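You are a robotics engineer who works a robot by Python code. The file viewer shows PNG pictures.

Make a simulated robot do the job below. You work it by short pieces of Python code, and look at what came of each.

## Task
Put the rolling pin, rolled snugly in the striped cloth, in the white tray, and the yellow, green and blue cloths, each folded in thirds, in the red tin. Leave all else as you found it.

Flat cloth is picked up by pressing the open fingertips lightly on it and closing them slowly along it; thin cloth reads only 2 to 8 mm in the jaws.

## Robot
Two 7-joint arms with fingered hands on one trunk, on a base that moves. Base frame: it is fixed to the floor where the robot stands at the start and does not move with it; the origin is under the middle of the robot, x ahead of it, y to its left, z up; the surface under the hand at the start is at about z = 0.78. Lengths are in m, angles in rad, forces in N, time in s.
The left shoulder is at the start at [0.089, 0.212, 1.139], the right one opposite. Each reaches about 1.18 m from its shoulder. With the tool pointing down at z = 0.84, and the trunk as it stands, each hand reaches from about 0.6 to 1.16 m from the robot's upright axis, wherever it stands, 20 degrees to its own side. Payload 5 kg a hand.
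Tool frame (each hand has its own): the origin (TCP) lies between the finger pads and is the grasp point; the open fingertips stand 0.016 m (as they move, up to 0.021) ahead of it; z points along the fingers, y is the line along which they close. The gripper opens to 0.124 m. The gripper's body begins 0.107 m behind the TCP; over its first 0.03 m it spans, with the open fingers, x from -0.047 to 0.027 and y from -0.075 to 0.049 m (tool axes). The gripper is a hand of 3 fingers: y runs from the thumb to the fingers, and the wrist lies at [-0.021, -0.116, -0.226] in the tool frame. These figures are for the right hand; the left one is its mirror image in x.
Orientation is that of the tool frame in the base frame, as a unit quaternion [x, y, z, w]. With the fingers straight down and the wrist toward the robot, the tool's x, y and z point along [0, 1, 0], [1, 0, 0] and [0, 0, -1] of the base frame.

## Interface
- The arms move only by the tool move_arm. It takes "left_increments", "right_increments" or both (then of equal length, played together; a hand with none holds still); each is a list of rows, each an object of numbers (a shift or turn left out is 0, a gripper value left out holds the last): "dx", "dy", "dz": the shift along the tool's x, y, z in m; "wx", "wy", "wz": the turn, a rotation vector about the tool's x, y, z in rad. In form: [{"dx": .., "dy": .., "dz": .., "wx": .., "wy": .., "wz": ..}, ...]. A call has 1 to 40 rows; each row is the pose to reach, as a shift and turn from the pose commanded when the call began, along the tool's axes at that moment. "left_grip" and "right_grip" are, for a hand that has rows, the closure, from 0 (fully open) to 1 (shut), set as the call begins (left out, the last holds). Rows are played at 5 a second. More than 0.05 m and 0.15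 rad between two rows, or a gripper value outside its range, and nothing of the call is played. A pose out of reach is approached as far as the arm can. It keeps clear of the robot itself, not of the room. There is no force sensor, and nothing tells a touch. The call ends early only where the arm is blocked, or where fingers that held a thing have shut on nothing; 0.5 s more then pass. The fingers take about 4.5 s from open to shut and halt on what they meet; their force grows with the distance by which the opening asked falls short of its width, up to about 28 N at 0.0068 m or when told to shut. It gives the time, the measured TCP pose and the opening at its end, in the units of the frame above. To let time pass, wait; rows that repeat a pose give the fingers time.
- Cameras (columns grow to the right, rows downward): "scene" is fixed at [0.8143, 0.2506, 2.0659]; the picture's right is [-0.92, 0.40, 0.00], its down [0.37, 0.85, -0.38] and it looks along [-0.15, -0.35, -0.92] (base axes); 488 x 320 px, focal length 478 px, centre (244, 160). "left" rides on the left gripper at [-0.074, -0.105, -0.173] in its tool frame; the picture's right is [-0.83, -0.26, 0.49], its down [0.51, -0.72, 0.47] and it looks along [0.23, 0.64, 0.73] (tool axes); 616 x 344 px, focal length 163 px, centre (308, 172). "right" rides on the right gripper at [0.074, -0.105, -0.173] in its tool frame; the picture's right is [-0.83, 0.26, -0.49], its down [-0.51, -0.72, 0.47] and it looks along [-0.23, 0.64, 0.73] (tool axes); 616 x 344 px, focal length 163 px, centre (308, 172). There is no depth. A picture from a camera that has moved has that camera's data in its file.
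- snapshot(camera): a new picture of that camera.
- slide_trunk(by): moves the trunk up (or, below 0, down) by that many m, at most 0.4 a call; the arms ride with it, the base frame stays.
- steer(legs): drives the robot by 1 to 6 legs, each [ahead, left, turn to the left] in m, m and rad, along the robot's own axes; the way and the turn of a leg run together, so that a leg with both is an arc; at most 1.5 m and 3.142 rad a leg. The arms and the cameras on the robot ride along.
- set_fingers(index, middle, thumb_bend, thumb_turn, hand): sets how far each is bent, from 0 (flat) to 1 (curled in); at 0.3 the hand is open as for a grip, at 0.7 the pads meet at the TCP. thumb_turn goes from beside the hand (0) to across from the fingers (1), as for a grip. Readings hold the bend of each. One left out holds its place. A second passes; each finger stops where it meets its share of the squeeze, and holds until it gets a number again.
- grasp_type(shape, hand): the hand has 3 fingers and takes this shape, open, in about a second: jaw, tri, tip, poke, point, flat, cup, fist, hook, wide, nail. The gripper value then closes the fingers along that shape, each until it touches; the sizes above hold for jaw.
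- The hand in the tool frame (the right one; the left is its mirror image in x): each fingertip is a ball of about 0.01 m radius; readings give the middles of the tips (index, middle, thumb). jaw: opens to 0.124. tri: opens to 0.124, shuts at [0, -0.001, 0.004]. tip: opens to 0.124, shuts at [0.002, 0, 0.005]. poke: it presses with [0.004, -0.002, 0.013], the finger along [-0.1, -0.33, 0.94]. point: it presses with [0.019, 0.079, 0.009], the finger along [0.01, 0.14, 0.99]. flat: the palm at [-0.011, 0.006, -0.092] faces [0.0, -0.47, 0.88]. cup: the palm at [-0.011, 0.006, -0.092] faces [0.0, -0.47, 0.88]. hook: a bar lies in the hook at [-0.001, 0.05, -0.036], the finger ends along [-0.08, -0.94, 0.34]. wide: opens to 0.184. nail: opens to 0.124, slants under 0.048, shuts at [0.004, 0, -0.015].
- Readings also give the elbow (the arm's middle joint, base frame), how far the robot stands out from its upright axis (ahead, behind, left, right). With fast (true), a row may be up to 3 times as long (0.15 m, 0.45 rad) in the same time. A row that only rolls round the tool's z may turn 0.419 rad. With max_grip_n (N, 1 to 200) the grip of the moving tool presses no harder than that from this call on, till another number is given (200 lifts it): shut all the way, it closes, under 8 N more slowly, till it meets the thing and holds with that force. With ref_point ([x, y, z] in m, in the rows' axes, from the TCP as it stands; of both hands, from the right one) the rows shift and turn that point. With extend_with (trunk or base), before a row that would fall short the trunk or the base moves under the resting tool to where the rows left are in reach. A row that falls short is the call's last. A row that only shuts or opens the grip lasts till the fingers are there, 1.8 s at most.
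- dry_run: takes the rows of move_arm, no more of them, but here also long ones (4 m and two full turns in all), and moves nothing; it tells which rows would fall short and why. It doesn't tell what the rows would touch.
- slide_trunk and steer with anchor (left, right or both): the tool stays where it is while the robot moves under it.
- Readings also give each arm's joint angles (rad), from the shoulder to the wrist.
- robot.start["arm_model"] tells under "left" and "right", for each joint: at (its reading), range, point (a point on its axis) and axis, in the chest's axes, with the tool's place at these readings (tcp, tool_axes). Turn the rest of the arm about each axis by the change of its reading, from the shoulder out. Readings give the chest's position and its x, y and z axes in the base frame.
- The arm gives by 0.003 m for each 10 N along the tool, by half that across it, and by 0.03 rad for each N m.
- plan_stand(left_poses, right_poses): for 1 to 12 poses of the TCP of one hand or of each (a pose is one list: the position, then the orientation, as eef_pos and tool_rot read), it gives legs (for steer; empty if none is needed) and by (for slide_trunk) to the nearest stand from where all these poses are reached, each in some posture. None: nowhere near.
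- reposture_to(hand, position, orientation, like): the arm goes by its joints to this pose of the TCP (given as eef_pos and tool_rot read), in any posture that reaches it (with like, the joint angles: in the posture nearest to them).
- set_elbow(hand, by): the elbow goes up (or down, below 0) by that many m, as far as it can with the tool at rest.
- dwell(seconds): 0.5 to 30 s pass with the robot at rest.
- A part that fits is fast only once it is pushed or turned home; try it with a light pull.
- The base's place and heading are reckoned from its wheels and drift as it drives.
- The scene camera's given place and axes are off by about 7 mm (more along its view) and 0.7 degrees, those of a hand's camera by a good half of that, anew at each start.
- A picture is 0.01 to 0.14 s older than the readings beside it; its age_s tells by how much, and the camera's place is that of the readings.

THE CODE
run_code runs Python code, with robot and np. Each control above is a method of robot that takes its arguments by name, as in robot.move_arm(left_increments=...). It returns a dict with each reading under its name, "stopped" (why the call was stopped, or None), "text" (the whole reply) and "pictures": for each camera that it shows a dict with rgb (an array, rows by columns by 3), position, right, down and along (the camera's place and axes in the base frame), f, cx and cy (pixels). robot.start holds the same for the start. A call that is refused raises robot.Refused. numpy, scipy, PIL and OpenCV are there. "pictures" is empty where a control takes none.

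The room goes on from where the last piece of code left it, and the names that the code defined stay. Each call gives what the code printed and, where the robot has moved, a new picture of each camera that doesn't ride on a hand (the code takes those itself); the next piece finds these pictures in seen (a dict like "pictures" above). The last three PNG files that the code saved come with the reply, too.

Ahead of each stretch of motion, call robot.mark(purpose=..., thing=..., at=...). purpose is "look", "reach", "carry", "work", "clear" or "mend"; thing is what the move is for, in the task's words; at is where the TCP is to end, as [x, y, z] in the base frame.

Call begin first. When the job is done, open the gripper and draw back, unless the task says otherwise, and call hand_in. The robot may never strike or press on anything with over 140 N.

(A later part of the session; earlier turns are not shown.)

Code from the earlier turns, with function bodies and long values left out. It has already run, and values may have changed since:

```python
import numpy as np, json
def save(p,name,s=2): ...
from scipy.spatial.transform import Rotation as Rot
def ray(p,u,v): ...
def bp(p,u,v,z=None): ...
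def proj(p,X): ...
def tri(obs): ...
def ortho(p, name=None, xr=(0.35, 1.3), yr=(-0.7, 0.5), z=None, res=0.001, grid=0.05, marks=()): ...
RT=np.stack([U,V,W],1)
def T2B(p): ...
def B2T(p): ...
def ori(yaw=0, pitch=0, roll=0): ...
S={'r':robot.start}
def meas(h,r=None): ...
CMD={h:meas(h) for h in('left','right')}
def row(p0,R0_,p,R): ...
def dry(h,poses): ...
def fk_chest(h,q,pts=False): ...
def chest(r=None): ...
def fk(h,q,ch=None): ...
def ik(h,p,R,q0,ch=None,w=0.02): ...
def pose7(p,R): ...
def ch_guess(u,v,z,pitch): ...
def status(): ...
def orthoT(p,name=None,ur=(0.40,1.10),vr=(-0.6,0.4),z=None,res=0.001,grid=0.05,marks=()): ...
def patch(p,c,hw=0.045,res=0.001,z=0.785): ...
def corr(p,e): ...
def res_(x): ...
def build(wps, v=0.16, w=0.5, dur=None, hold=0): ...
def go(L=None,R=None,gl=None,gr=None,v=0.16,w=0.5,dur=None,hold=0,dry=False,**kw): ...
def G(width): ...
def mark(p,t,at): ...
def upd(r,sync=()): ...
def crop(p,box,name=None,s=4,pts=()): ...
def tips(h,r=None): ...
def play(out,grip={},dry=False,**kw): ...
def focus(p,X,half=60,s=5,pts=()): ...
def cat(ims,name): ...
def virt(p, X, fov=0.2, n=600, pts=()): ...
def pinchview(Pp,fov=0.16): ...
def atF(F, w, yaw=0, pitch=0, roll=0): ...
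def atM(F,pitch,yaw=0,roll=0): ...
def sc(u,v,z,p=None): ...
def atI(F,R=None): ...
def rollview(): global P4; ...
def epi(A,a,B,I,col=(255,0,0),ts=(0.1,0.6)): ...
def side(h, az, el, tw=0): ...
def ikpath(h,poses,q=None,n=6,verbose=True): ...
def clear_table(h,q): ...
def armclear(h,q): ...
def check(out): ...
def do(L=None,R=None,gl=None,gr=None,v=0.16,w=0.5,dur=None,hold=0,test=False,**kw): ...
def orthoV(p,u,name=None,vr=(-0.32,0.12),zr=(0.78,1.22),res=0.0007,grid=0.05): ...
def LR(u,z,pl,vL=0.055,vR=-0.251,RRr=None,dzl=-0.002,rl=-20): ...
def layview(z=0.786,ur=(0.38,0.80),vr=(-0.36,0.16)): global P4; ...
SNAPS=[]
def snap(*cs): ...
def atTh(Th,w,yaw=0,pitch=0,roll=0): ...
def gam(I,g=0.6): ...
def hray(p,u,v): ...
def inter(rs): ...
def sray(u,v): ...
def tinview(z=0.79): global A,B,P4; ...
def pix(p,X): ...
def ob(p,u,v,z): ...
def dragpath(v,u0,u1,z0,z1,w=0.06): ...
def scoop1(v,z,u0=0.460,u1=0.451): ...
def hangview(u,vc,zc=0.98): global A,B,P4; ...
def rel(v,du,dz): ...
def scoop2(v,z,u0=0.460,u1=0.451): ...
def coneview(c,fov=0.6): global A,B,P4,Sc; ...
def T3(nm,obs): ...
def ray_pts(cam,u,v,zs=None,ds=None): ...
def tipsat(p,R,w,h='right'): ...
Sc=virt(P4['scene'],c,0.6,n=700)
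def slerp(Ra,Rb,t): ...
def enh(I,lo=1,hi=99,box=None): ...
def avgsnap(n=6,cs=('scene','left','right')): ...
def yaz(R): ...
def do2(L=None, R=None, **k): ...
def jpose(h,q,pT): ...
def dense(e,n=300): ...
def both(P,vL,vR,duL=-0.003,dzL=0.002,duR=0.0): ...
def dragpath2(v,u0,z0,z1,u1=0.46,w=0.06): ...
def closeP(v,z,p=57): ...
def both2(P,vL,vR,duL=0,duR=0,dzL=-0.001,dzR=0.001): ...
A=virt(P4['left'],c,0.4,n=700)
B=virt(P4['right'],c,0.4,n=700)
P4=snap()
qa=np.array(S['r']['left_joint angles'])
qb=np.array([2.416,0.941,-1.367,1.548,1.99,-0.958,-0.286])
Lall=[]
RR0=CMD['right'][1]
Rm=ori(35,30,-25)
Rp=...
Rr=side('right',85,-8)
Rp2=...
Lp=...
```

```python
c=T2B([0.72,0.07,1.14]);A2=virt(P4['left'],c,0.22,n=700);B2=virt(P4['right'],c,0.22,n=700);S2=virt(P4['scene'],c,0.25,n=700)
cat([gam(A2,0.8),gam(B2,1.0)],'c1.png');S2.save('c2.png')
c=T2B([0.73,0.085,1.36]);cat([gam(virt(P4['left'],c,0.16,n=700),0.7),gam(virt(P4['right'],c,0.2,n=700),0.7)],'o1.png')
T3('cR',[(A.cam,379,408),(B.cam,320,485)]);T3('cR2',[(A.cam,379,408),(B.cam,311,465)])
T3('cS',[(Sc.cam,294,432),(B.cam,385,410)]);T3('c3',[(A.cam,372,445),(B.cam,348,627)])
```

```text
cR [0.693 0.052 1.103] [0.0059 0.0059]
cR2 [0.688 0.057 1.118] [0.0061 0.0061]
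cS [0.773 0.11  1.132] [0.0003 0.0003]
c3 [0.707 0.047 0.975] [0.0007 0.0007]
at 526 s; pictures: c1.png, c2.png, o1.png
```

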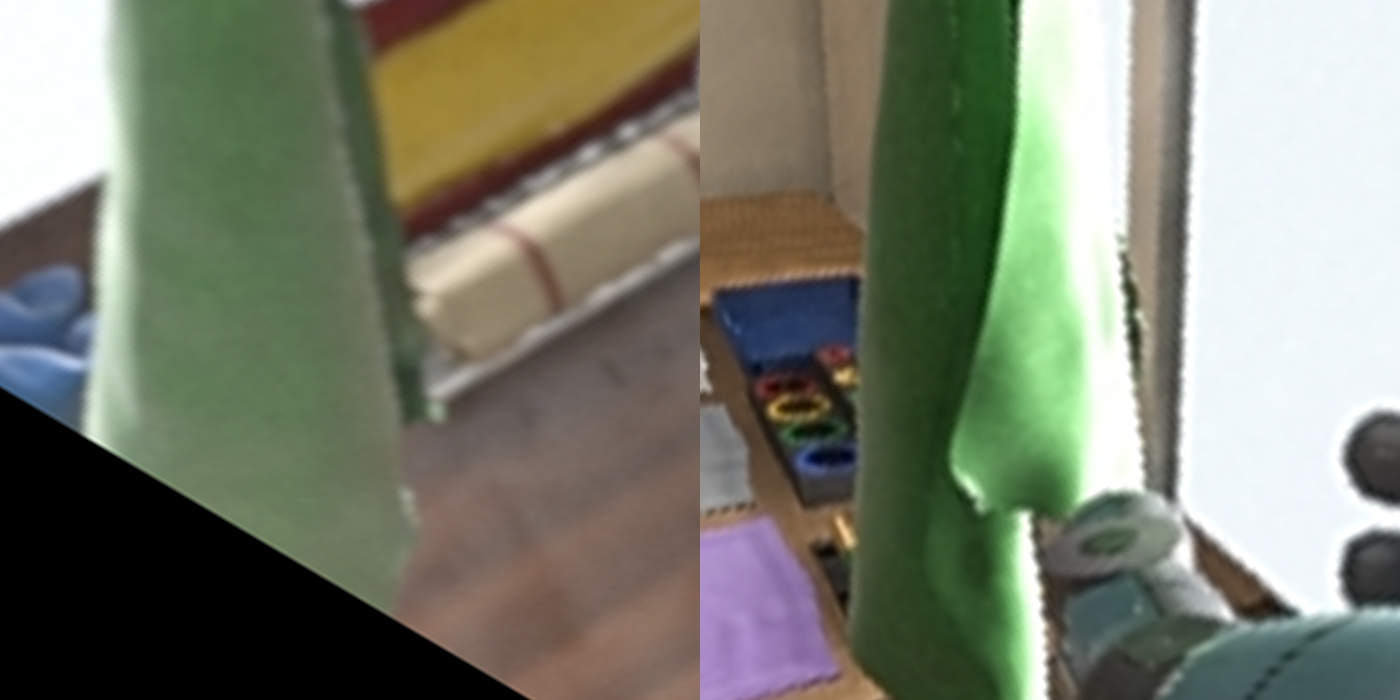

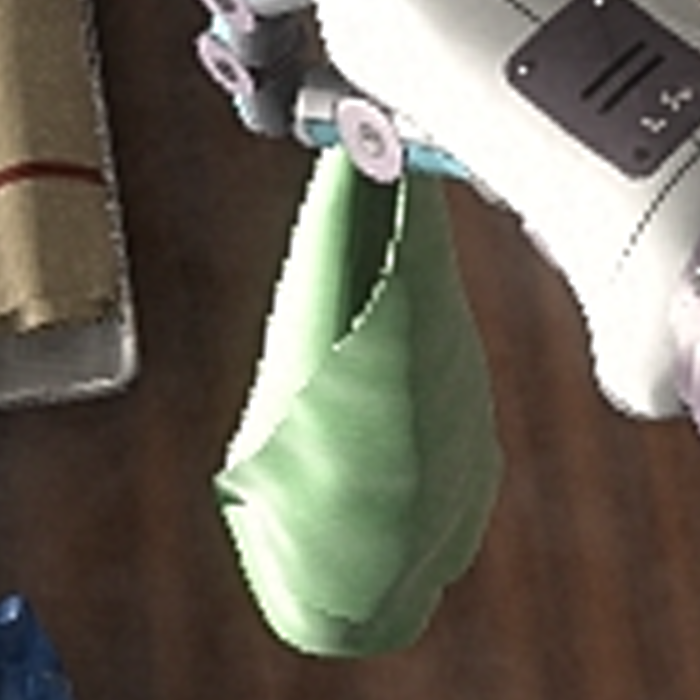

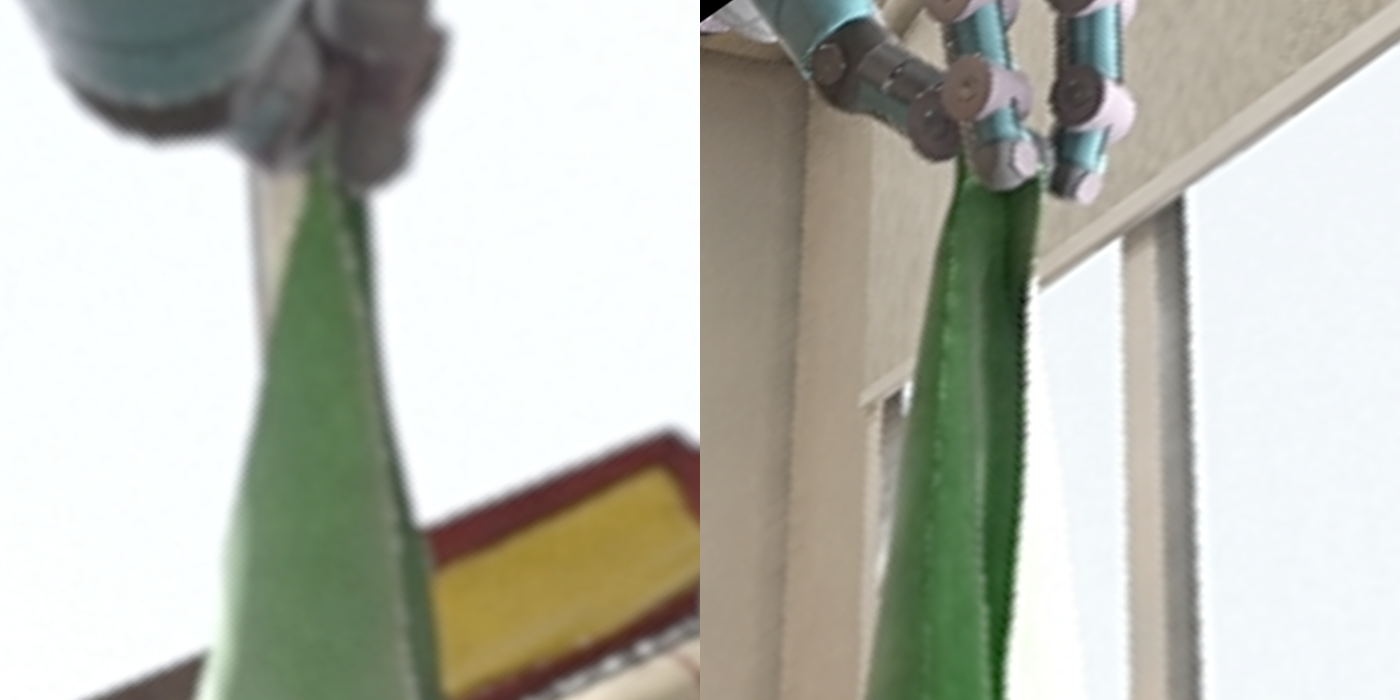

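```python
for yaw,pt in ((-105,25),(-125,25),(-125,10),(-140,10)):
    print(yaw,pt);q=ikpath('left',[([0.69,0.07,1.425],ori(yaw,pt,6))],n=10)
for az in (100,110,120):
    print(az);q=ikpath('right',[([0.76,-0.06,1.16],side('right',az,-6)),([0.73,0.04,1.155],side('right',az,-6))],n=10)
T3('edge1',[(S2.cam,300,390),(B2.cam,420,250)])
T3('cS',[(S2.cam,218,480),(B2.cam,443,340)])
T3('cS',[(S2.cam,218,480),(B2.cam,438,380)])
```

```text
-105 25
left [ 2.34  0.69 -1.27  1.06  2.57 -1.62 -1.1 ] 0.0 0.0 elb [0.38 0.38 1.36] wr [0.74 0.26 1.58]
-125 25
left [ 2.43  0.51 -1.5   0.76  2.81 -1.96 -1.39] 0.0 0.0 elb [0.4  0.31 1.4 ] wr [0.8  0.24 1.58]
-125 10
left [ 2.52  0.5  -1.58  0.82  2.64 -1.96 -1.46] 0.0 0.0 elb [0.39 0.31 1.43] wr [0.78 0.2  1.63]
-140 10
left [ 2.63  0.49 -1.86  0.86  2.81 -1.96 -1.73] 0.012 0.12 elb [0.37 0.3  1.47] wr [0.77 0.18 1.63]
100
right [ 1.3   0.42 -0.53  1.61  1.56 -0.8   0.87] 0.0 0.0 elb [ 0.34 -0.5   0.96] wr [ 0.69 -0.3   1.16]
right [ 1.3   0.33 -0.63  1.67  1.33 -0.72  1.06] 0.0 0.0 elb [ 0.35 -0.45  0.94] wr [ 0.66 -0.2   1.16]
110
right [ 1.35  0.36 -0.49  1.46  1.75 -0.98  0.65] 0.0 0.0 elb [ 0.36 -0.47  0.97] wr [ 0.73 -0.31  1.16]
right [ 1.34  0.28 -0.59  1.54  1.61 -0.86  0.78] 0.0 0.0 elb [ 0.37 -0.43  0.96] wr [ 0.7  -0.21  1.16]
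120
right [ 1.41  0.3  -0.47  1.29  1.87 -1.17  0.5 ] 0.0 0.0 elb [ 0.39 -0.44  0.99] wr [ 0.77 -0.31  1.16]
right [ 1.39  0.22 -0.55  1.38  1.77 -1.05  0.59] 0.0 0.0 elb [ 0.39 -0.4   0.97] wr [ 0.74 -0.21  1.16]
edge1 [0.746 0.087 1.165] [0.0061 0.0061]
cS [0.773 0.106 1.125] [0.0002 0.0002]
cS [0.772 0.103 1.111] [0.0019 0.0019]
at 526 s; pictures: none, as the robot has not moved
```

```python
Rr=side('right',106,-6)
mark('mend','green cloth',[0.725,0.06,1.14])
do(L=[([0.68,0.07,1.425],ori(-105,24,6))],R=[([0.755,-0.055,1.155],Rr)],dur=[1.8],hold=4);status()
P4=snap();c=T2B([0.71,0.06,1.15]);A2=virt(P4['left'],c,0.25,n=700);B2=virt(P4['right'],c,0.22,n=700);S2=virt(P4['scene'],c,0.25,n=700)
cat([gam(A2,0.8),gam(B2,0.9)],'c1.png');S2.save('c2.png')
```

```text
13 rows: every row is in reach
  left clearance 0.510 ik err 0.000 q_end [ 2.35  0.7  -1.27  1.11  2.56 -1.61 -1.08]
  right clearance 0.126 ik err 0.000 q_end [ 1.31  0.37 -0.48  1.54  1.65 -0.91  0.74]
left T [0.684  0.0711 1.4225] err(T) [ 4.   1.1 -2.5] rot err [-0.001 -0.004 -0.005] w 0.0 q [2.318, 0.691, -1.216, 1.089, 2.529, -1.634, -1.065] elbow [0.377 0.387 1.35 ]
right T [ 0.7547 -0.0542  1.1549] err(T) [-0.3  0.8 -0.1] rot err [-0.     0.005 -0.003] w 0.0338 q [1.33, 0.41, -0.545, 1.538, 1.709, -0.859, 0.73] elbow [ 0.352 -0.489  0.964]
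t 528.6
at 529 s; pictures: scene, c1.png, c2.png
```

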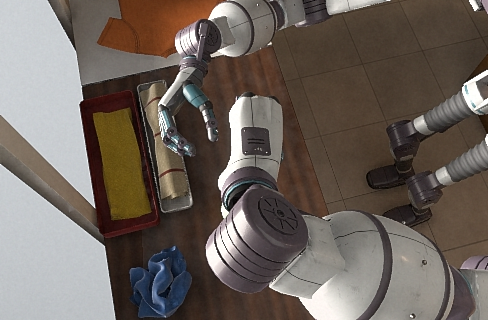

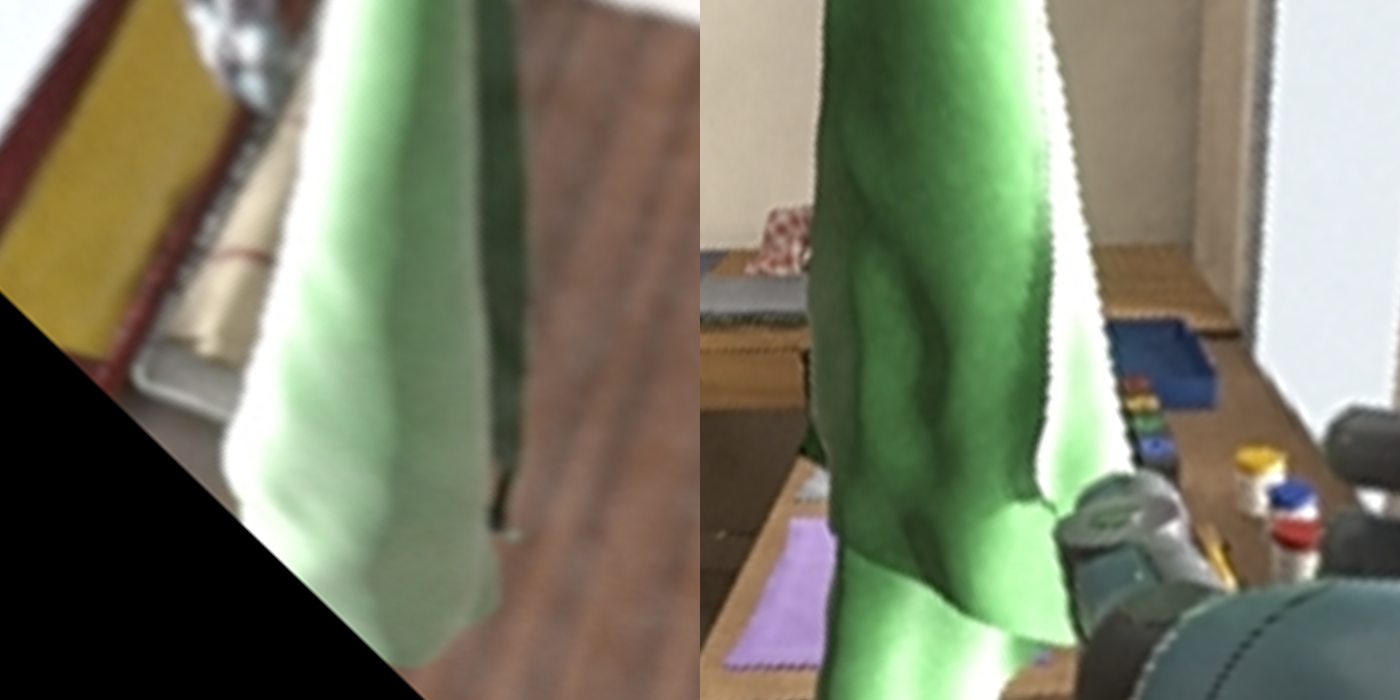

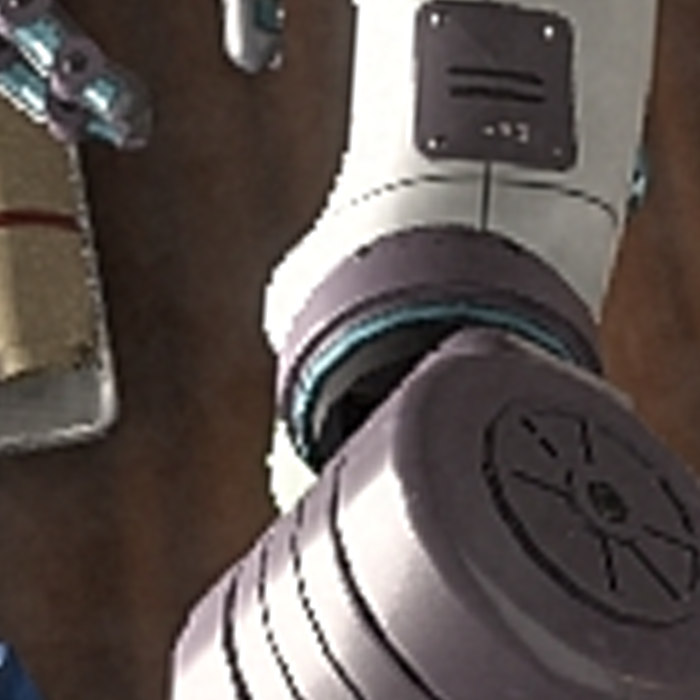

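```python
Pb=SNAPS[-2][1]
def rotcam(p,ang,c0,c1):
    # move a camera as the cloth was moved (turn by ang about the vertical through c0, then to c1)
    Rz=Rot.from_euler('z',ang,degrees=True).as_matrix();q=dict(p)
    q['position']=Rz@(np.array(p['position'])-c0)+c1
    for k in('right','down','along'): q[k]=Rz@np.array(p[k])
    return q
c0=T2B([0.7294,0.0861,1.4222]);c1=T2B([0.684,0.0711,1.4225])
Sr=rotcam(Pb['scene'],-50,c0,c1);Rr_=rotcam(Pb['right'],-50,c0,c1)
c=T2B([0.725,0.055,1.14])
V1=virt(P4['right'],c,0.12,n=600);V2=virt(Sr,c,0.12,n=600);V3=virt(Rr_,c,0.12,n=600);V4=virt(P4['left'],c,0.12,n=600)
cat([gam(V1,1.3),gam(V2,1.5)],'c1.png');cat([gam(V3,1.3),gam(V4,1.5)],'c2.png')
for V in (V1,V2,V3,V4): print(np.round(B2T(V.cam['position']),3),np.round(RT.T@V.cam['along'],2))
```

```text
[ 0.699 -0.243  1.243] [ 0.08  0.94 -0.33]
[0.926 0.225 2.067] [-0.21 -0.18 -0.96]
[ 0.337 -0.027  1.26 ] [ 0.94  0.2  -0.29]
[0.64  0.251 1.529] [ 0.19 -0.44 -0.88]
at 529 s; pictures: c1.png, c2.png
```

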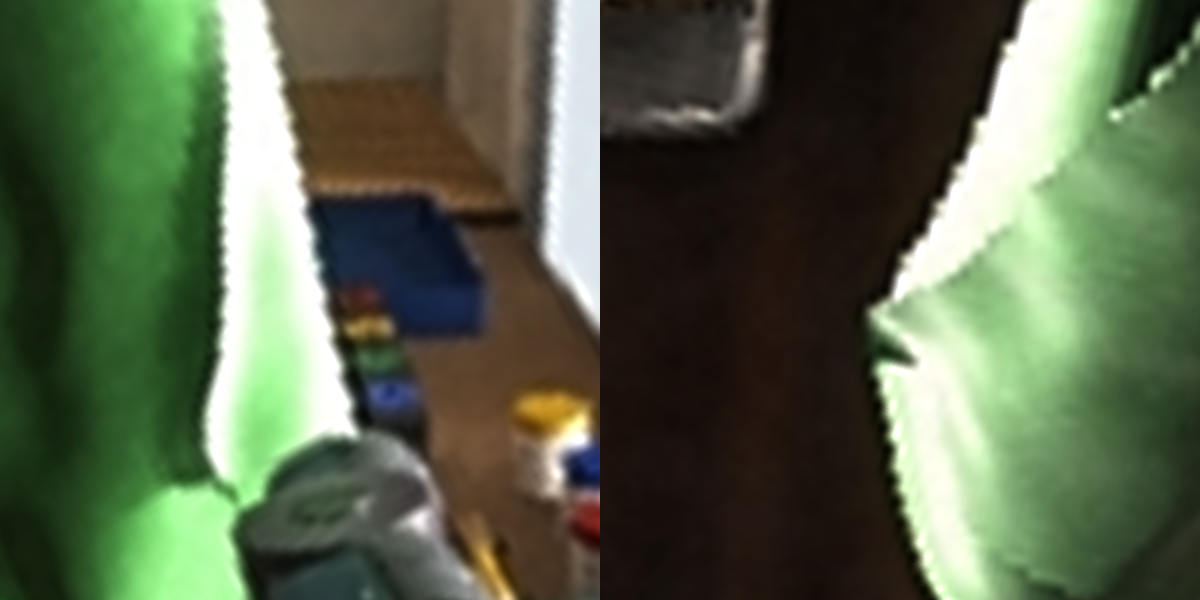

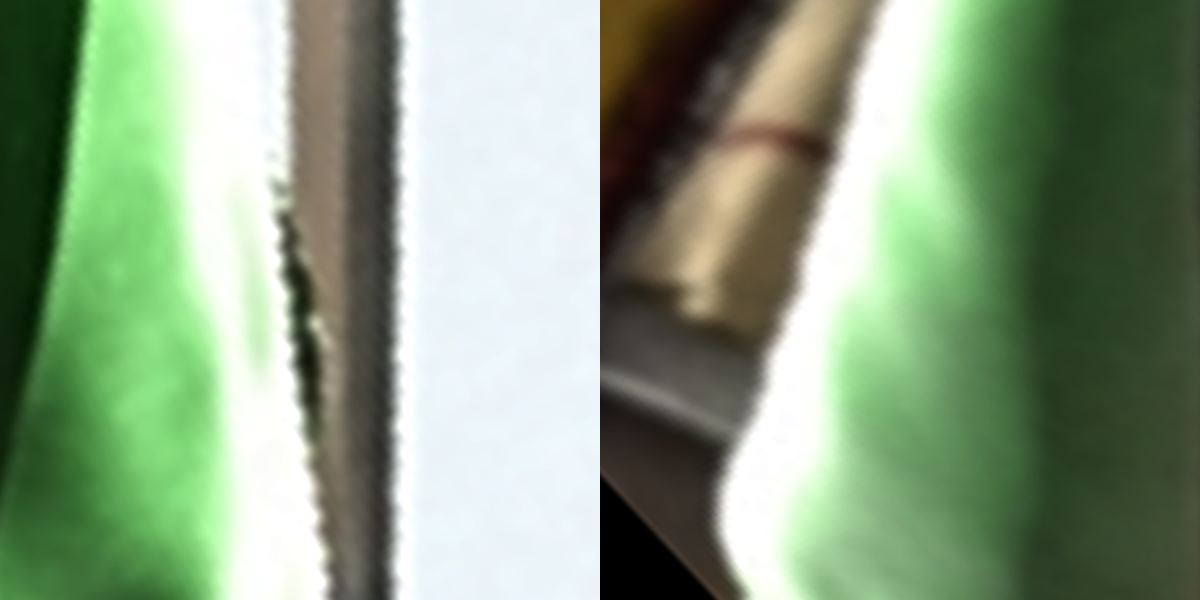

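```python
T3('corner V1V2',[(V1.cam,232,492),(V2.cam,270,318)])
T3('corner V1V2 b',[(V1.cam,208,440),(V2.cam,270,318)])
eV2=[(270,318),(300,300),(360,255),(420,200),(480,150),(520,112),(560,75),(600,35)]
eV3=[(318,440),(325,380),(328,330),(310,270),(295,210),(278,160)]
for a in [(232,492),(208,440),(220,360),(223,280),(222,200),(223,100),(220,10)]:
    for nm,V,e in(('S',V2,eV2),('R',V3,eV3)):
        best=min(((tri([(V1.cam,*a),(V.cam,*b)]),b) for b in dense(e)),key=lambda x:x[0][1][0]);print(a,nm,np.round(B2T(best[0][0]),3),round(best[0][1][0],4),np.round(best[1]))
for x in tips('right'): print(np.round(B2T(x),4))
```

```text
corner V1V2 [0.717 0.046 1.101] [0.0065 0.0065]
corner V1V2 b [0.716 0.048 1.111] [0.0099 0.0099]
(232, 492) S [0.711 0.049 1.101] 0.0 [323. 283.]
(232, 492) R [0.712 0.046 1.109] 0.0064 [318. 440.]
(208, 440) S [0.706 0.052 1.111] 0.0 [350. 262.]
(208, 440) R [0.706 0.047 1.116] 0.0019 [318. 440.]
(220, 360) S [0.709 0.056 1.127] 0.0 [354. 260.]
(220, 360) R [0.709 0.046 1.131] 0.0 [326. 371.]
(223, 280) S [0.71  0.059 1.143] 0.0 [364. 252.]
(223, 280) R [0.709 0.049 1.147] 0.0 [316. 291.]
(222, 200) S [0.71  0.062 1.159] 0.0 [377. 240.]
(222, 200) R [0.71  0.053 1.162] 0.0 [296. 214.]
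(223, 100) S [0.711 0.066 1.179] 0.0 [392. 226.]
(223, 100) R [0.71  0.057 1.176] 0.0042 [278. 160.]
(220, 10) S [0.71  0.07  1.196] 0.0001 [409. 210.]
(220, 10) R [0.708 0.057 1.185] 0.0125 [278. 160.]
[ 0.7789 -0.0411  1.1625]
[ 0.7788 -0.0436  1.1394]
[ 0.7272 -0.0592  1.1548]
at 529 s; pictures: none, as the robot has not moved
```

```python
def thumbpose(h,th,R,w):
    return (np.array(th,float)-RT.T@R@np.array([0,-(w/2+0.0105),0.004]),R)
Rr=side('right',84,-5)
do(R=[thumbpose('right',[0.698,-0.012,1.137],slerp(CMD['right'][1],Rr,0.7),0.034),thumbpose('right',[0.692,0.034,1.128],Rr,0.034)],dur=[0.8,0.8],hold=1);status()
P4=snap();c=T2B([0.71,0.05,1.135]);A2=virt(P4['left'],c,0.2,n=700);B2=virt(P4['right'],c,0.14,n=700)
cat([gam(A2,1.0),gam(B2,1.0)],'c1.png')
```

```text
9 rows: every row is in reach
  right clearance 0.106 ik err 0.000 q_end [ 1.1   0.24 -0.51  1.87  0.75 -0.76  1.41]
left T [0.6837 0.0713 1.4228] err(T) [ 3.7  1.3 -2.2] rot err [-0.001 -0.004 -0.005] w 0.0 q [2.316, 0.691, -1.216, 1.089, 2.529, -1.634, -1.065] elbow [0.377 0.387 1.35 ]
right T [0.7182 0.0277 1.1277] err(T) [-0.8  0.6 -0.6] rot err [ 0.006 -0.004  0.002] w 0.0338 q [1.154, 0.319, -0.602, 1.868, 0.742, -0.688, 1.524] elbow [ 0.308 -0.446  0.894]
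t 532.0
at 532 s; pictures: scene, c1.png
```

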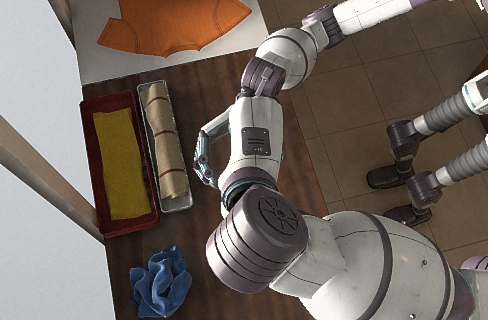

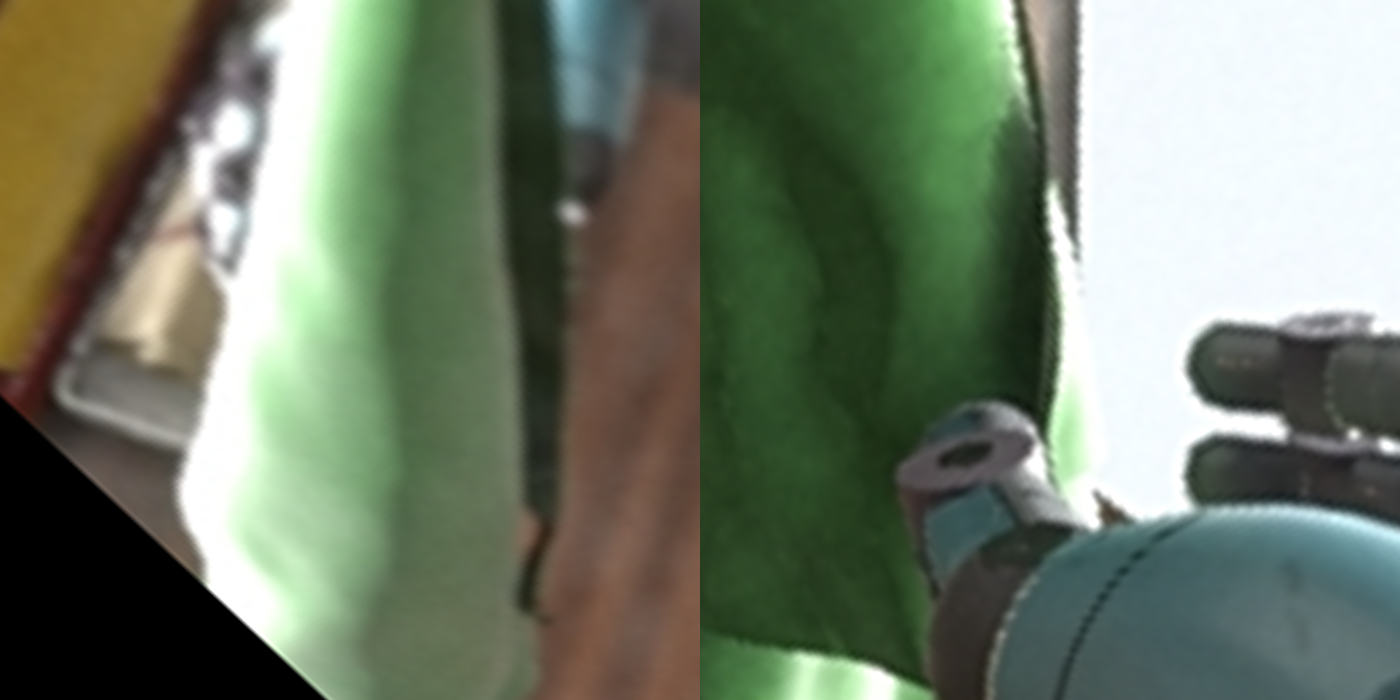

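```python
Rr=side('right',80,-5)
do(R=[thumbpose('right',[0.702,0.068,1.128],Rr,0.034)],dur=[0.9],hold=1);status()
P4=snap();c=T2B([0.715,0.075,1.135]);A2=virt(P4['left'],c,0.2,n=700);B2=virt(P4['right'],c,0.14,n=700)
cat([gam(A2,1.0),gam(B2,0.8)],'c1.png')
```

```text
6 rows: every row is in reach
  right clearance 0.100 ik err 0.000 q_end [ 1.13  0.21 -0.59  1.85  0.55 -0.73  1.59]
left T [0.6838 0.0713 1.4228] err(T) [ 3.8  1.3 -2.2] rot err [-0.001 -0.004 -0.005] w 0.0 q [2.316, 0.691, -1.216, 1.089, 2.529, -1.634, -1.065] elbow [0.377 0.387 1.35 ]
right T [0.728  0.0598 1.1281] err(T) [-0.4  0.5 -0.2] rot err [ 0.003 -0.     0.002] w 0.0338 q [1.131, 0.206, -0.585, 1.852, 0.55, -0.735, 1.59] elbow [ 0.307 -0.394  0.878]
t 534.8
at 535 s; pictures: scene, c1.png
```

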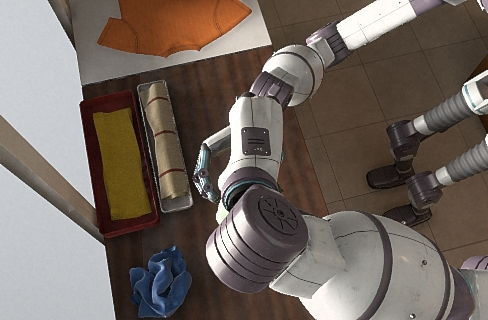

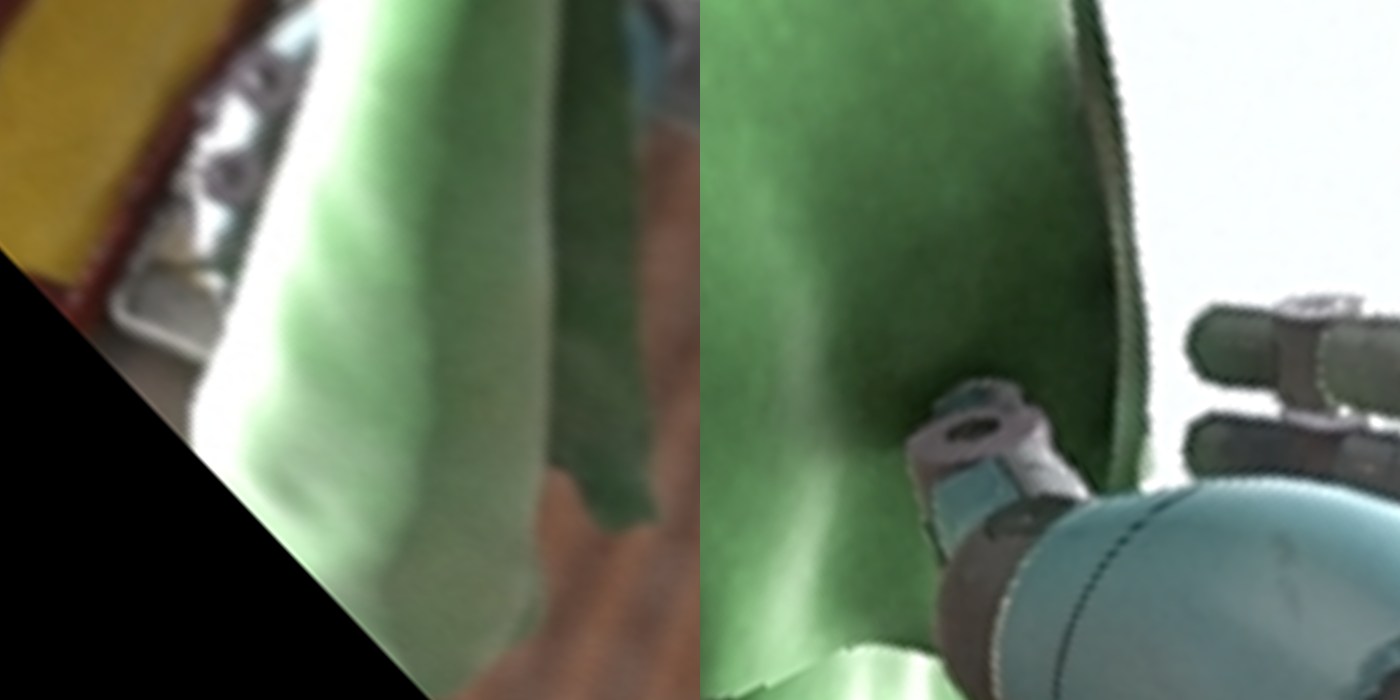

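```python
eL=[(320,30),(300,130),(265,220),(235,310),(205,380),(190,430),(200,480),(220,530)]
for b in [(445,470),(448,380),(442,280),(430,180),(412,80),(398,5)]:
    r_=[(tri([(A2.cam,*a),(B2.cam,*b)]),a) for a in dense(eL,100)];best=min(r_,key=lambda x:x[0][1][0]);print(b,np.round(B2T(best[0][0]),3),round(best[0][1][0],4),np.round(best[1]))
for x in tips('right'): print(np.round(B2T(x),4),np.round(proj(A2.cam,x)[0]),np.round(proj(B2.cam,x)[0]))
for b in [(445,470),(412,470),(442,280),(415,280)]:
    o,d=ray(B2.cam,*b);o=B2T(o);d=RT.T@d;print(b,[np.round(o+d*(v-o[1])/d[1],3) for v in (0.05,0.07,0.09)])
c=T2B([0.73,0.07,1.16]);cat([gam(virt(P4['right'],c,0.12,n=700),0.55),gam(virt(P4['right'],T2B([0.70,0.07,1.25]),0.4,n=700),0.8)],'c1.png')
```

```text
(445, 470) [0.76  0.096 1.085] 0.0 [192. 423.]
(448, 380) [0.755 0.09  1.113] 0.0 [206. 378.]
(442, 280) [0.749 0.086 1.14 ] 0.0001 [225. 334.]
(430, 180) [0.743 0.085 1.164] 0.0002 [239. 299.]
(412, 80) [0.739 0.086 1.185] 0.0001 [249. 269.]
(398, 5) [0.735 0.087 1.199] 0.0002 [255. 249.]
[0.7555 0.0609 1.1357] [242. 261.] [545. 325.]
[0.7543 0.059  1.1126] [253. 293.] [540. 429.]
[0.7011 0.0672 1.1281] [405. 355.] [315. 412.]
(445, 470) [array([0.719, 0.05 , 1.117]), array([0.737, 0.07 , 1.103]), array([0.755, 0.09 , 1.089])]
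(412, 470) [array([0.711, 0.05 , 1.12 ]), array([0.728, 0.07 , 1.106]), array([0.744, 0.09 , 1.092])]
(442, 280) [array([0.717, 0.05 , 1.156]), array([0.734, 0.07 , 1.147]), array([0.752, 0.09 , 1.139])]
(415, 280) [array([0.711, 0.05 , 1.157]), array([0.727, 0.07 , 1.149]), array([0.744, 0.09 , 1.14 ])]
at 535 s; pictures: c1.png
```

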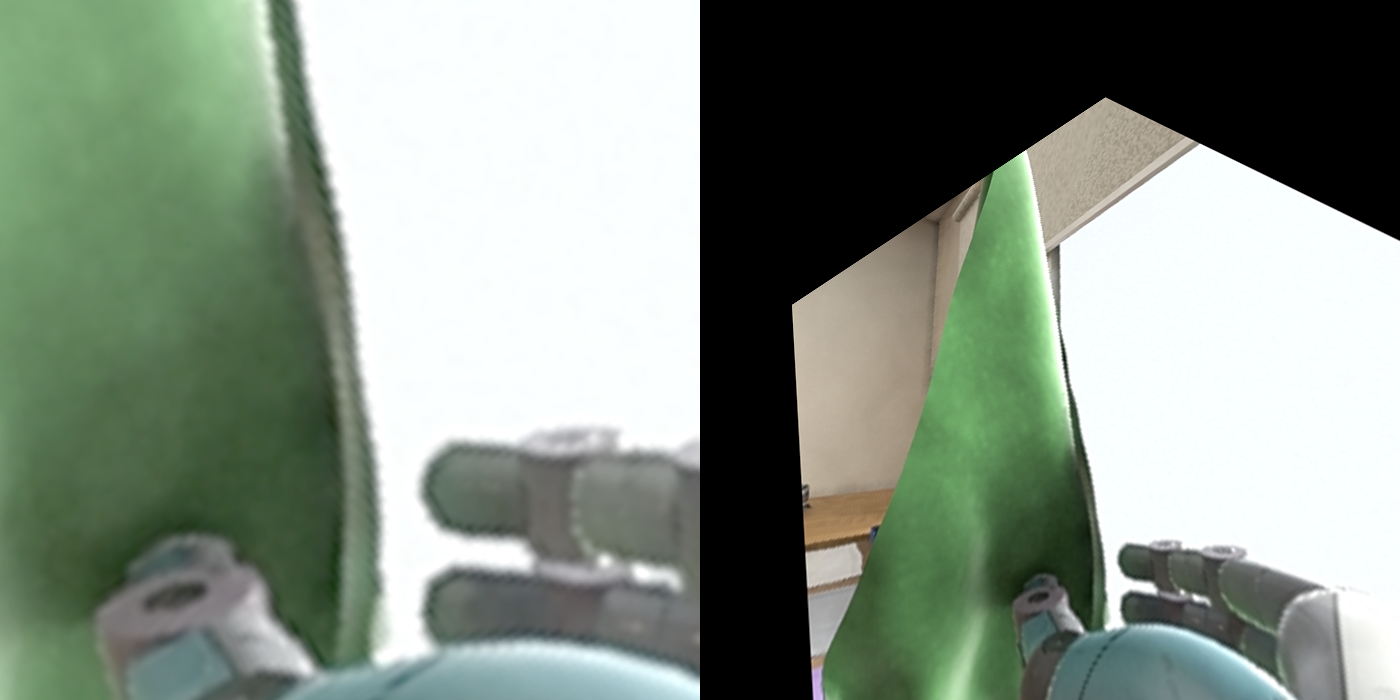

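```python
Bprev=B2
Rr=side('right',98,-5)
do(R=[thumbpose('right',[0.703,0.068,1.128],Rr,0.034)],dur=[0.9],hold=1);status()
P4=snap();c=T2B([0.715,0.075,1.135]);A2=virt(P4['left'],c,0.2,n=700);B2=virt(P4['right'],c,0.14,n=700)
cat([gam(A2,1.0),gam(B2,0.7)],'c1.png')
```

```text
6 rows: every row is in reach
  right clearance 0.099 ik err 0.000 q_end [ 1.27  0.29 -0.66  1.66  1.24 -0.65  1.1 ]
left T [0.6841 0.0708 1.4226] err(T) [ 4.1  0.8 -2.4] rot err [ 0.001 -0.004 -0.005] w 0.0 q [2.318, 0.691, -1.216, 1.089, 2.529, -1.634, -1.065] elbow [0.377 0.387 1.35 ]
right T [0.7301 0.068  1.1282] err(T) [-0.7  0.1 -0.1] rot err [ 0.004  0.001 -0.001] w 0.0338 q [1.333, 0.358, -0.768, 1.665, 1.286, -0.562, 1.148] elbow [ 0.358 -0.46   0.954]
t 536.9
at 537 s; pictures: scene, c1.png
```

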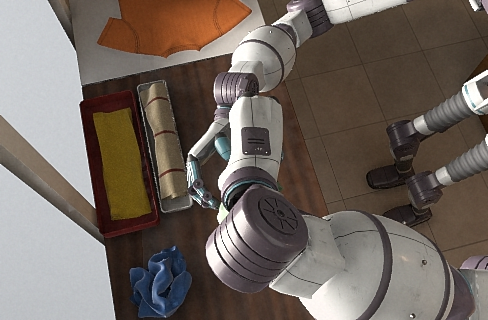

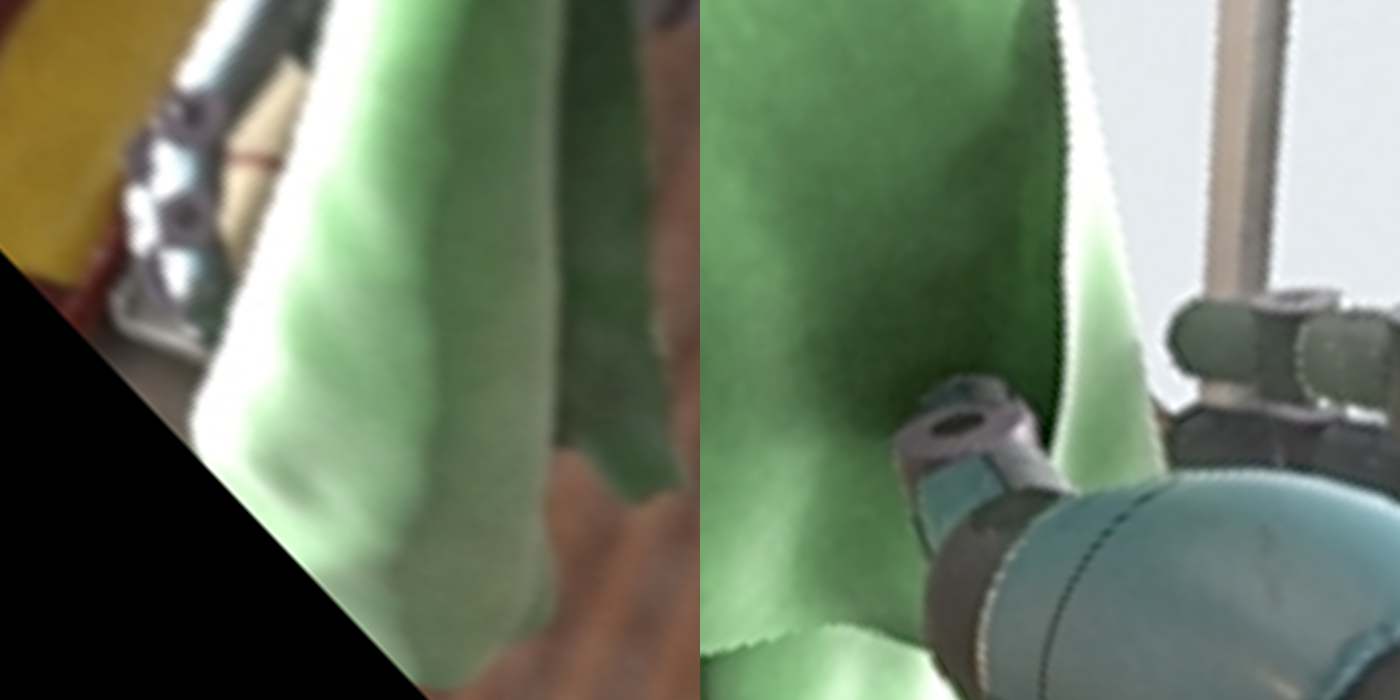

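```python
for nm,e in (('outer',[(398,5),(412,80),(430,180),(442,280),(448,380),(445,470)]),('inner',[(372,5),(385,80),(408,180),(418,280),(418,380),(410,470)])):
    for b in [(355,450),(366,370),(366,280),(368,180),(362,80)]:
        best=min(((tri([(Bprev.cam,*a),(B2.cam,*b)]),a) for a in dense(e,150)),key=lambda x:x[0][1][0]);print(nm,b,np.round(B2T(best[0][0]),3),round(best[0][1][0],4),np.round(best[1]))
for x in tips('right'): print(np.round(B2T(x),4))
```

```text
outer (355, 450) [0.699 0.028 1.138] 0.0 [446. 442.]
outer (366, 370) [0.703 0.032 1.149] 0.0 [447. 363.]
outer (366, 280) [0.704 0.035 1.163] 0.0001 [441. 275.]
outer (368, 180) [0.707 0.042 1.177] 0.0001 [429. 175.]
outer (362, 80) [0.708 0.048 1.191] 0.0 [412.  79.]
inner (355, 450) [0.705 0.042 1.13 ] 0.0 [412. 445.]
inner (366, 370) [0.707 0.045 1.144] 0.0001 [418. 363.]
inner (366, 280) [0.708 0.046 1.16 ] 0.0001 [417. 275.]
inner (368, 180) [0.71  0.052 1.175] 0.0 [407. 178.]
inner (362, 80) [0.712 0.061 1.19 ] 0.0 [385.  80.]
[0.7559 0.0776 1.1358]
[0.7554 0.0754 1.1127]
[0.7022 0.0667 1.1282]
at 537 s; pictures: none, as the robot has not moved
```

```python
Rr=side('right',76,-5)
do(R=[([0.7145,0.052,1.126],Rr)],dur=[1.1],gr=1,hold=3,max_grip_n=25);status()
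P4=snap();c=T2B([0.71,0.055,1.135]);A2=virt(P4['left'],c,0.2,n=700);B2=virt(P4['right'],c,0.14,n=700)
cat([gam(A2,1.0),gam(B2,0.7)],'c1.png');print(np.linalg.norm(meas('left')[0]-meas('right')[0]))
```

```text
9 rows: every row is in reach
  right clearance 0.101 ik err 0.000 q_end [ 1.06  0.16 -0.54  1.92  0.42 -0.8   1.62]
left T [0.6837 0.071  1.4227] err(T) [ 3.7  1.  -2.3] rot err [-0.001 -0.004 -0.005] w 0.0 q [2.318, 0.691, -1.216, 1.091, 2.529, -1.634, -1.065] elbow [0.377 0.387 1.35 ]
right T [0.7137 0.0526 1.1262] err(T) [-0.8  0.6  0.2] rot err [0.004 0.003 0.003] w 0.0 q [1.091, 0.206, -0.586, 1.923, 0.407, -0.777, 1.698] elbow [ 0.293 -0.393  0.865]
t 540.0
0.2985805251519261
at 540 s; pictures: scene, c1.png
```

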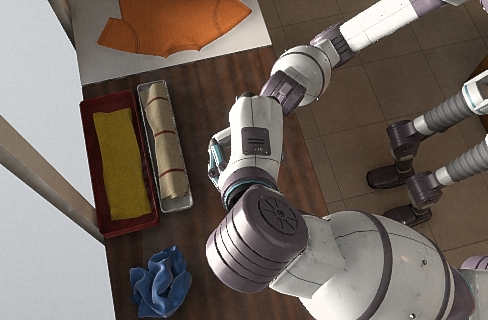

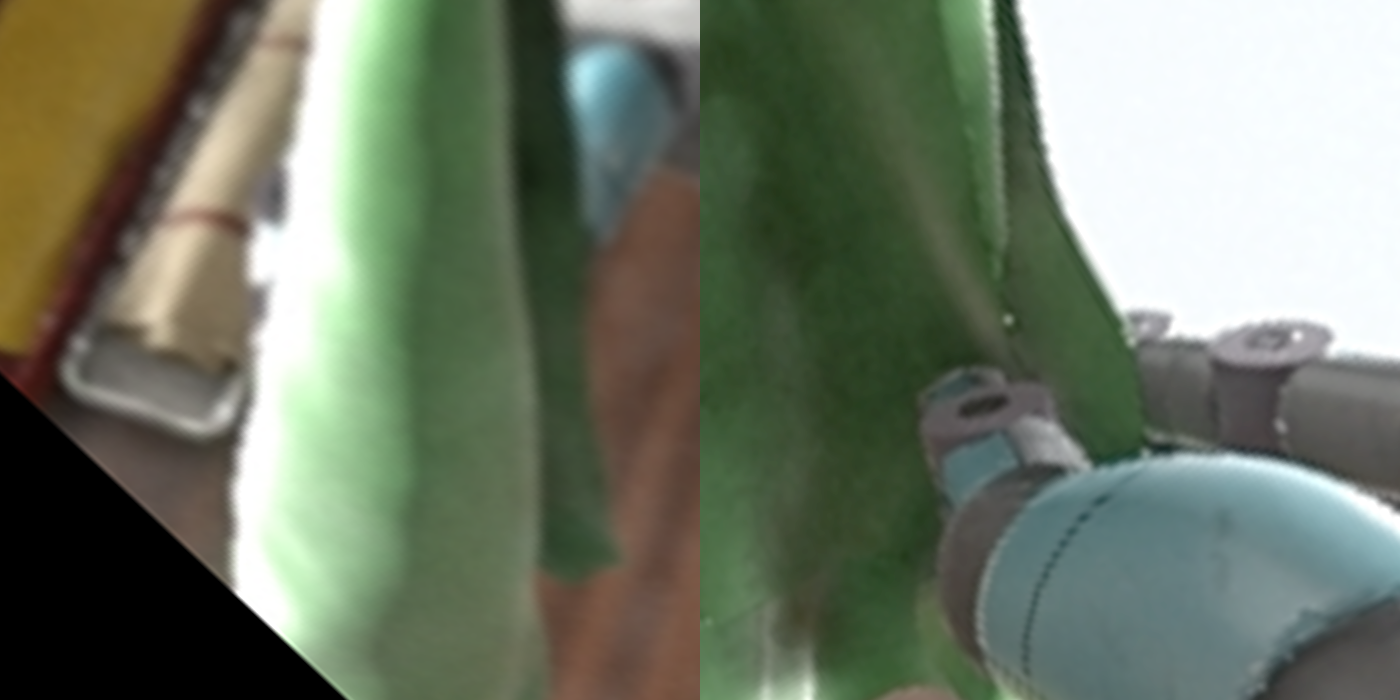

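```python
RL0=CMD['left'][1];RR0=CMD['right'][1];Rf=ori(0,6)
Lp=[([0.68,0.085,1.385],slerp(RL0,Rf,0.35))];Rp=[([0.705,-0.045,1.135],slerp(RR0,Rf,0.28))]
mark('mend','green cloth',[0.597,0.055,1.16])
do(L=Lp,R=Rp,dur=[1.5],hold=1);status()
P4=snap();c=T2B([0.70,0.01,1.17]);A2=virt(P4['left'],c,0.35,n=700);B2=virt(P4['right'],c,0.3,n=700)
cat([gam(A2,0.9),gam(B2,0.7)],'c1.png')
```

```text
9 rows: every row is in reach
  left clearance 0.500 ik err 0.000 q_end [ 2.39  0.93 -1.37  1.5   2.23 -1.18 -0.49]
  right clearance 0.105 ik err 0.000 q_end [ 1.28  0.46 -0.62  2.01  0.65 -1.09  1.52]
left T [0.683  0.0858 1.3835] err(T) [ 3.   0.8 -1.5] rot err [-0.    -0.002  0.002] w 0.0 q [2.389, 0.923, -1.367, 1.491, 2.231, -1.183, -0.497] elbow [0.301 0.469 1.347]
right T [ 0.7045 -0.0453  1.1353] err(T) [-0.5 -0.3  0.3] rot err [-0.003  0.    -0.   ] w 0.0 q [1.286, 0.464, -0.627, 2.012, 0.651, -1.086, 1.529] elbow [ 0.332 -0.512  0.953]
t 542.9
at 543 s; pictures: scene, c1.png
```

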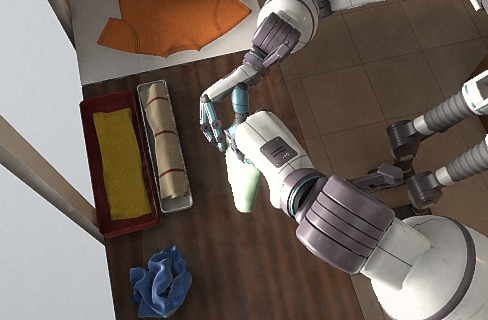

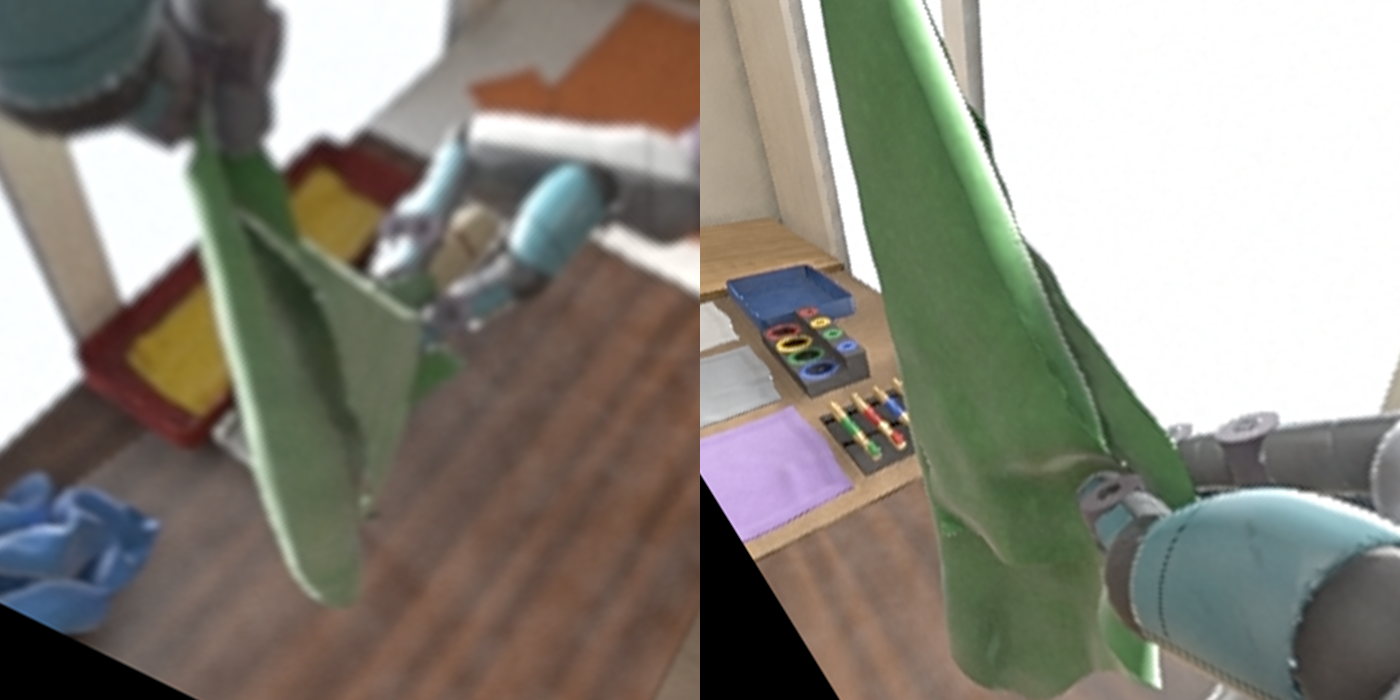

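```python
RL1=CMD['left'][1];RR1=CMD['right'][1]
Lp=[([0.65,0.075,1.28],slerp(RL1,Rf,0.55)),([0.597,0.052,1.172],Rf)]
Rp=[([0.665,-0.165,1.145],slerp(RR1,Rf,0.55)),([0.60,-0.234,1.17],Rf)]
do(L=Lp,R=Rp,dur=[1.3,1.3],hold=2);status()
hangview(0.60,-0.09,1.02);print(S['r']['text'])
```

```text
15 rows: every row is in reach
  left clearance 0.515 ik err 0.000 q_end [ 2.48  0.96 -1.7   2.2   1.18 -1.37  1.3 ]
  right clearance 0.145 ik err 0.000 q_end [ 1.75  0.73 -0.84  2.18  0.91 -1.86  1.06]
left T [0.6001 0.0526 1.1705] err(T) [ 3.1  0.6 -1.5] rot err [ 0.004 -0.002  0.001] w 0.0 q [2.543, 0.951, -1.787, 2.196, 1.194, -1.326, 1.312] elbow [0.278 0.478 1.375]
right T [ 0.6004 -0.2335  1.1695] err(T) [ 0.4  0.5 -0.5] rot err [ 0.001  0.004 -0.   ] w 0.0 q [1.775, 0.754, -0.883, 2.182, 0.93, -1.826, 1.08] elbow [ 0.355 -0.623  1.159]
t 547.5
clock: 547.5
left_eef_pos: [0.6011, -0.0388, 1.1705]
left_tool_rot: [0.758, 0.65, 0.032, 0.039]
left_grip_width: 0.0
left_shape: jaw
left_bend: [0.72, 0.69, 0.7, 1.0]
left_fingertips: [[-0.0101, -0.0027, 0.0022], [0.0141, 0.0076, 0.0076], [0.0071, -0.0021, 0.0012]]
left_joint angles: [2.543, 0.951, -1.787, 2.196, 1.194, -1.326, 1.312]
left_elbow: [0.3471, 0.43, 1.375]
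right_eef_pos: [0.5582, -0.3216, 1.1695]
right_tool_rot: [0.758, 0.651, 0.035, 0.038]
right_grip_width: 0.0
right_shape: jaw
right_bend: [0.7, 0.71, 0.7, 1.0]
right_fingertips: [[0.0093, 0.0037, 0.0045], [-0.0155, 0.0043, 0.0058], [0.0004, -0.0144, 0.0037]]
right_joint angles: [1.775, 0.754, -0.883, 2.182, 0.93, -1.826, 1.08]
right_elbow: [0.2571, -0.67, 1.159]
left joints allow a turn about the tool's z of: [4.014, -2.094]
right joints allow a turn about the tool's z of: [2.269, -4.014]
trunk travel left (down, up): [-0.43, 0.134]
robot x, y, heading: [-0.087, -0.0886, -0.159]
stands out: [0.73, 0.26, 0.66, 0.61]
chest position: [-0.0328, -0.097, 1.2455]
chest axes: [[0.8763, -0.1414, -0.4605], [0.1592, 0.9872, -0.0001], [0.4546, -0.0733, 0.8877]]
at 548 s; pictures: scene, c1.png, c2.png, o1.png
```

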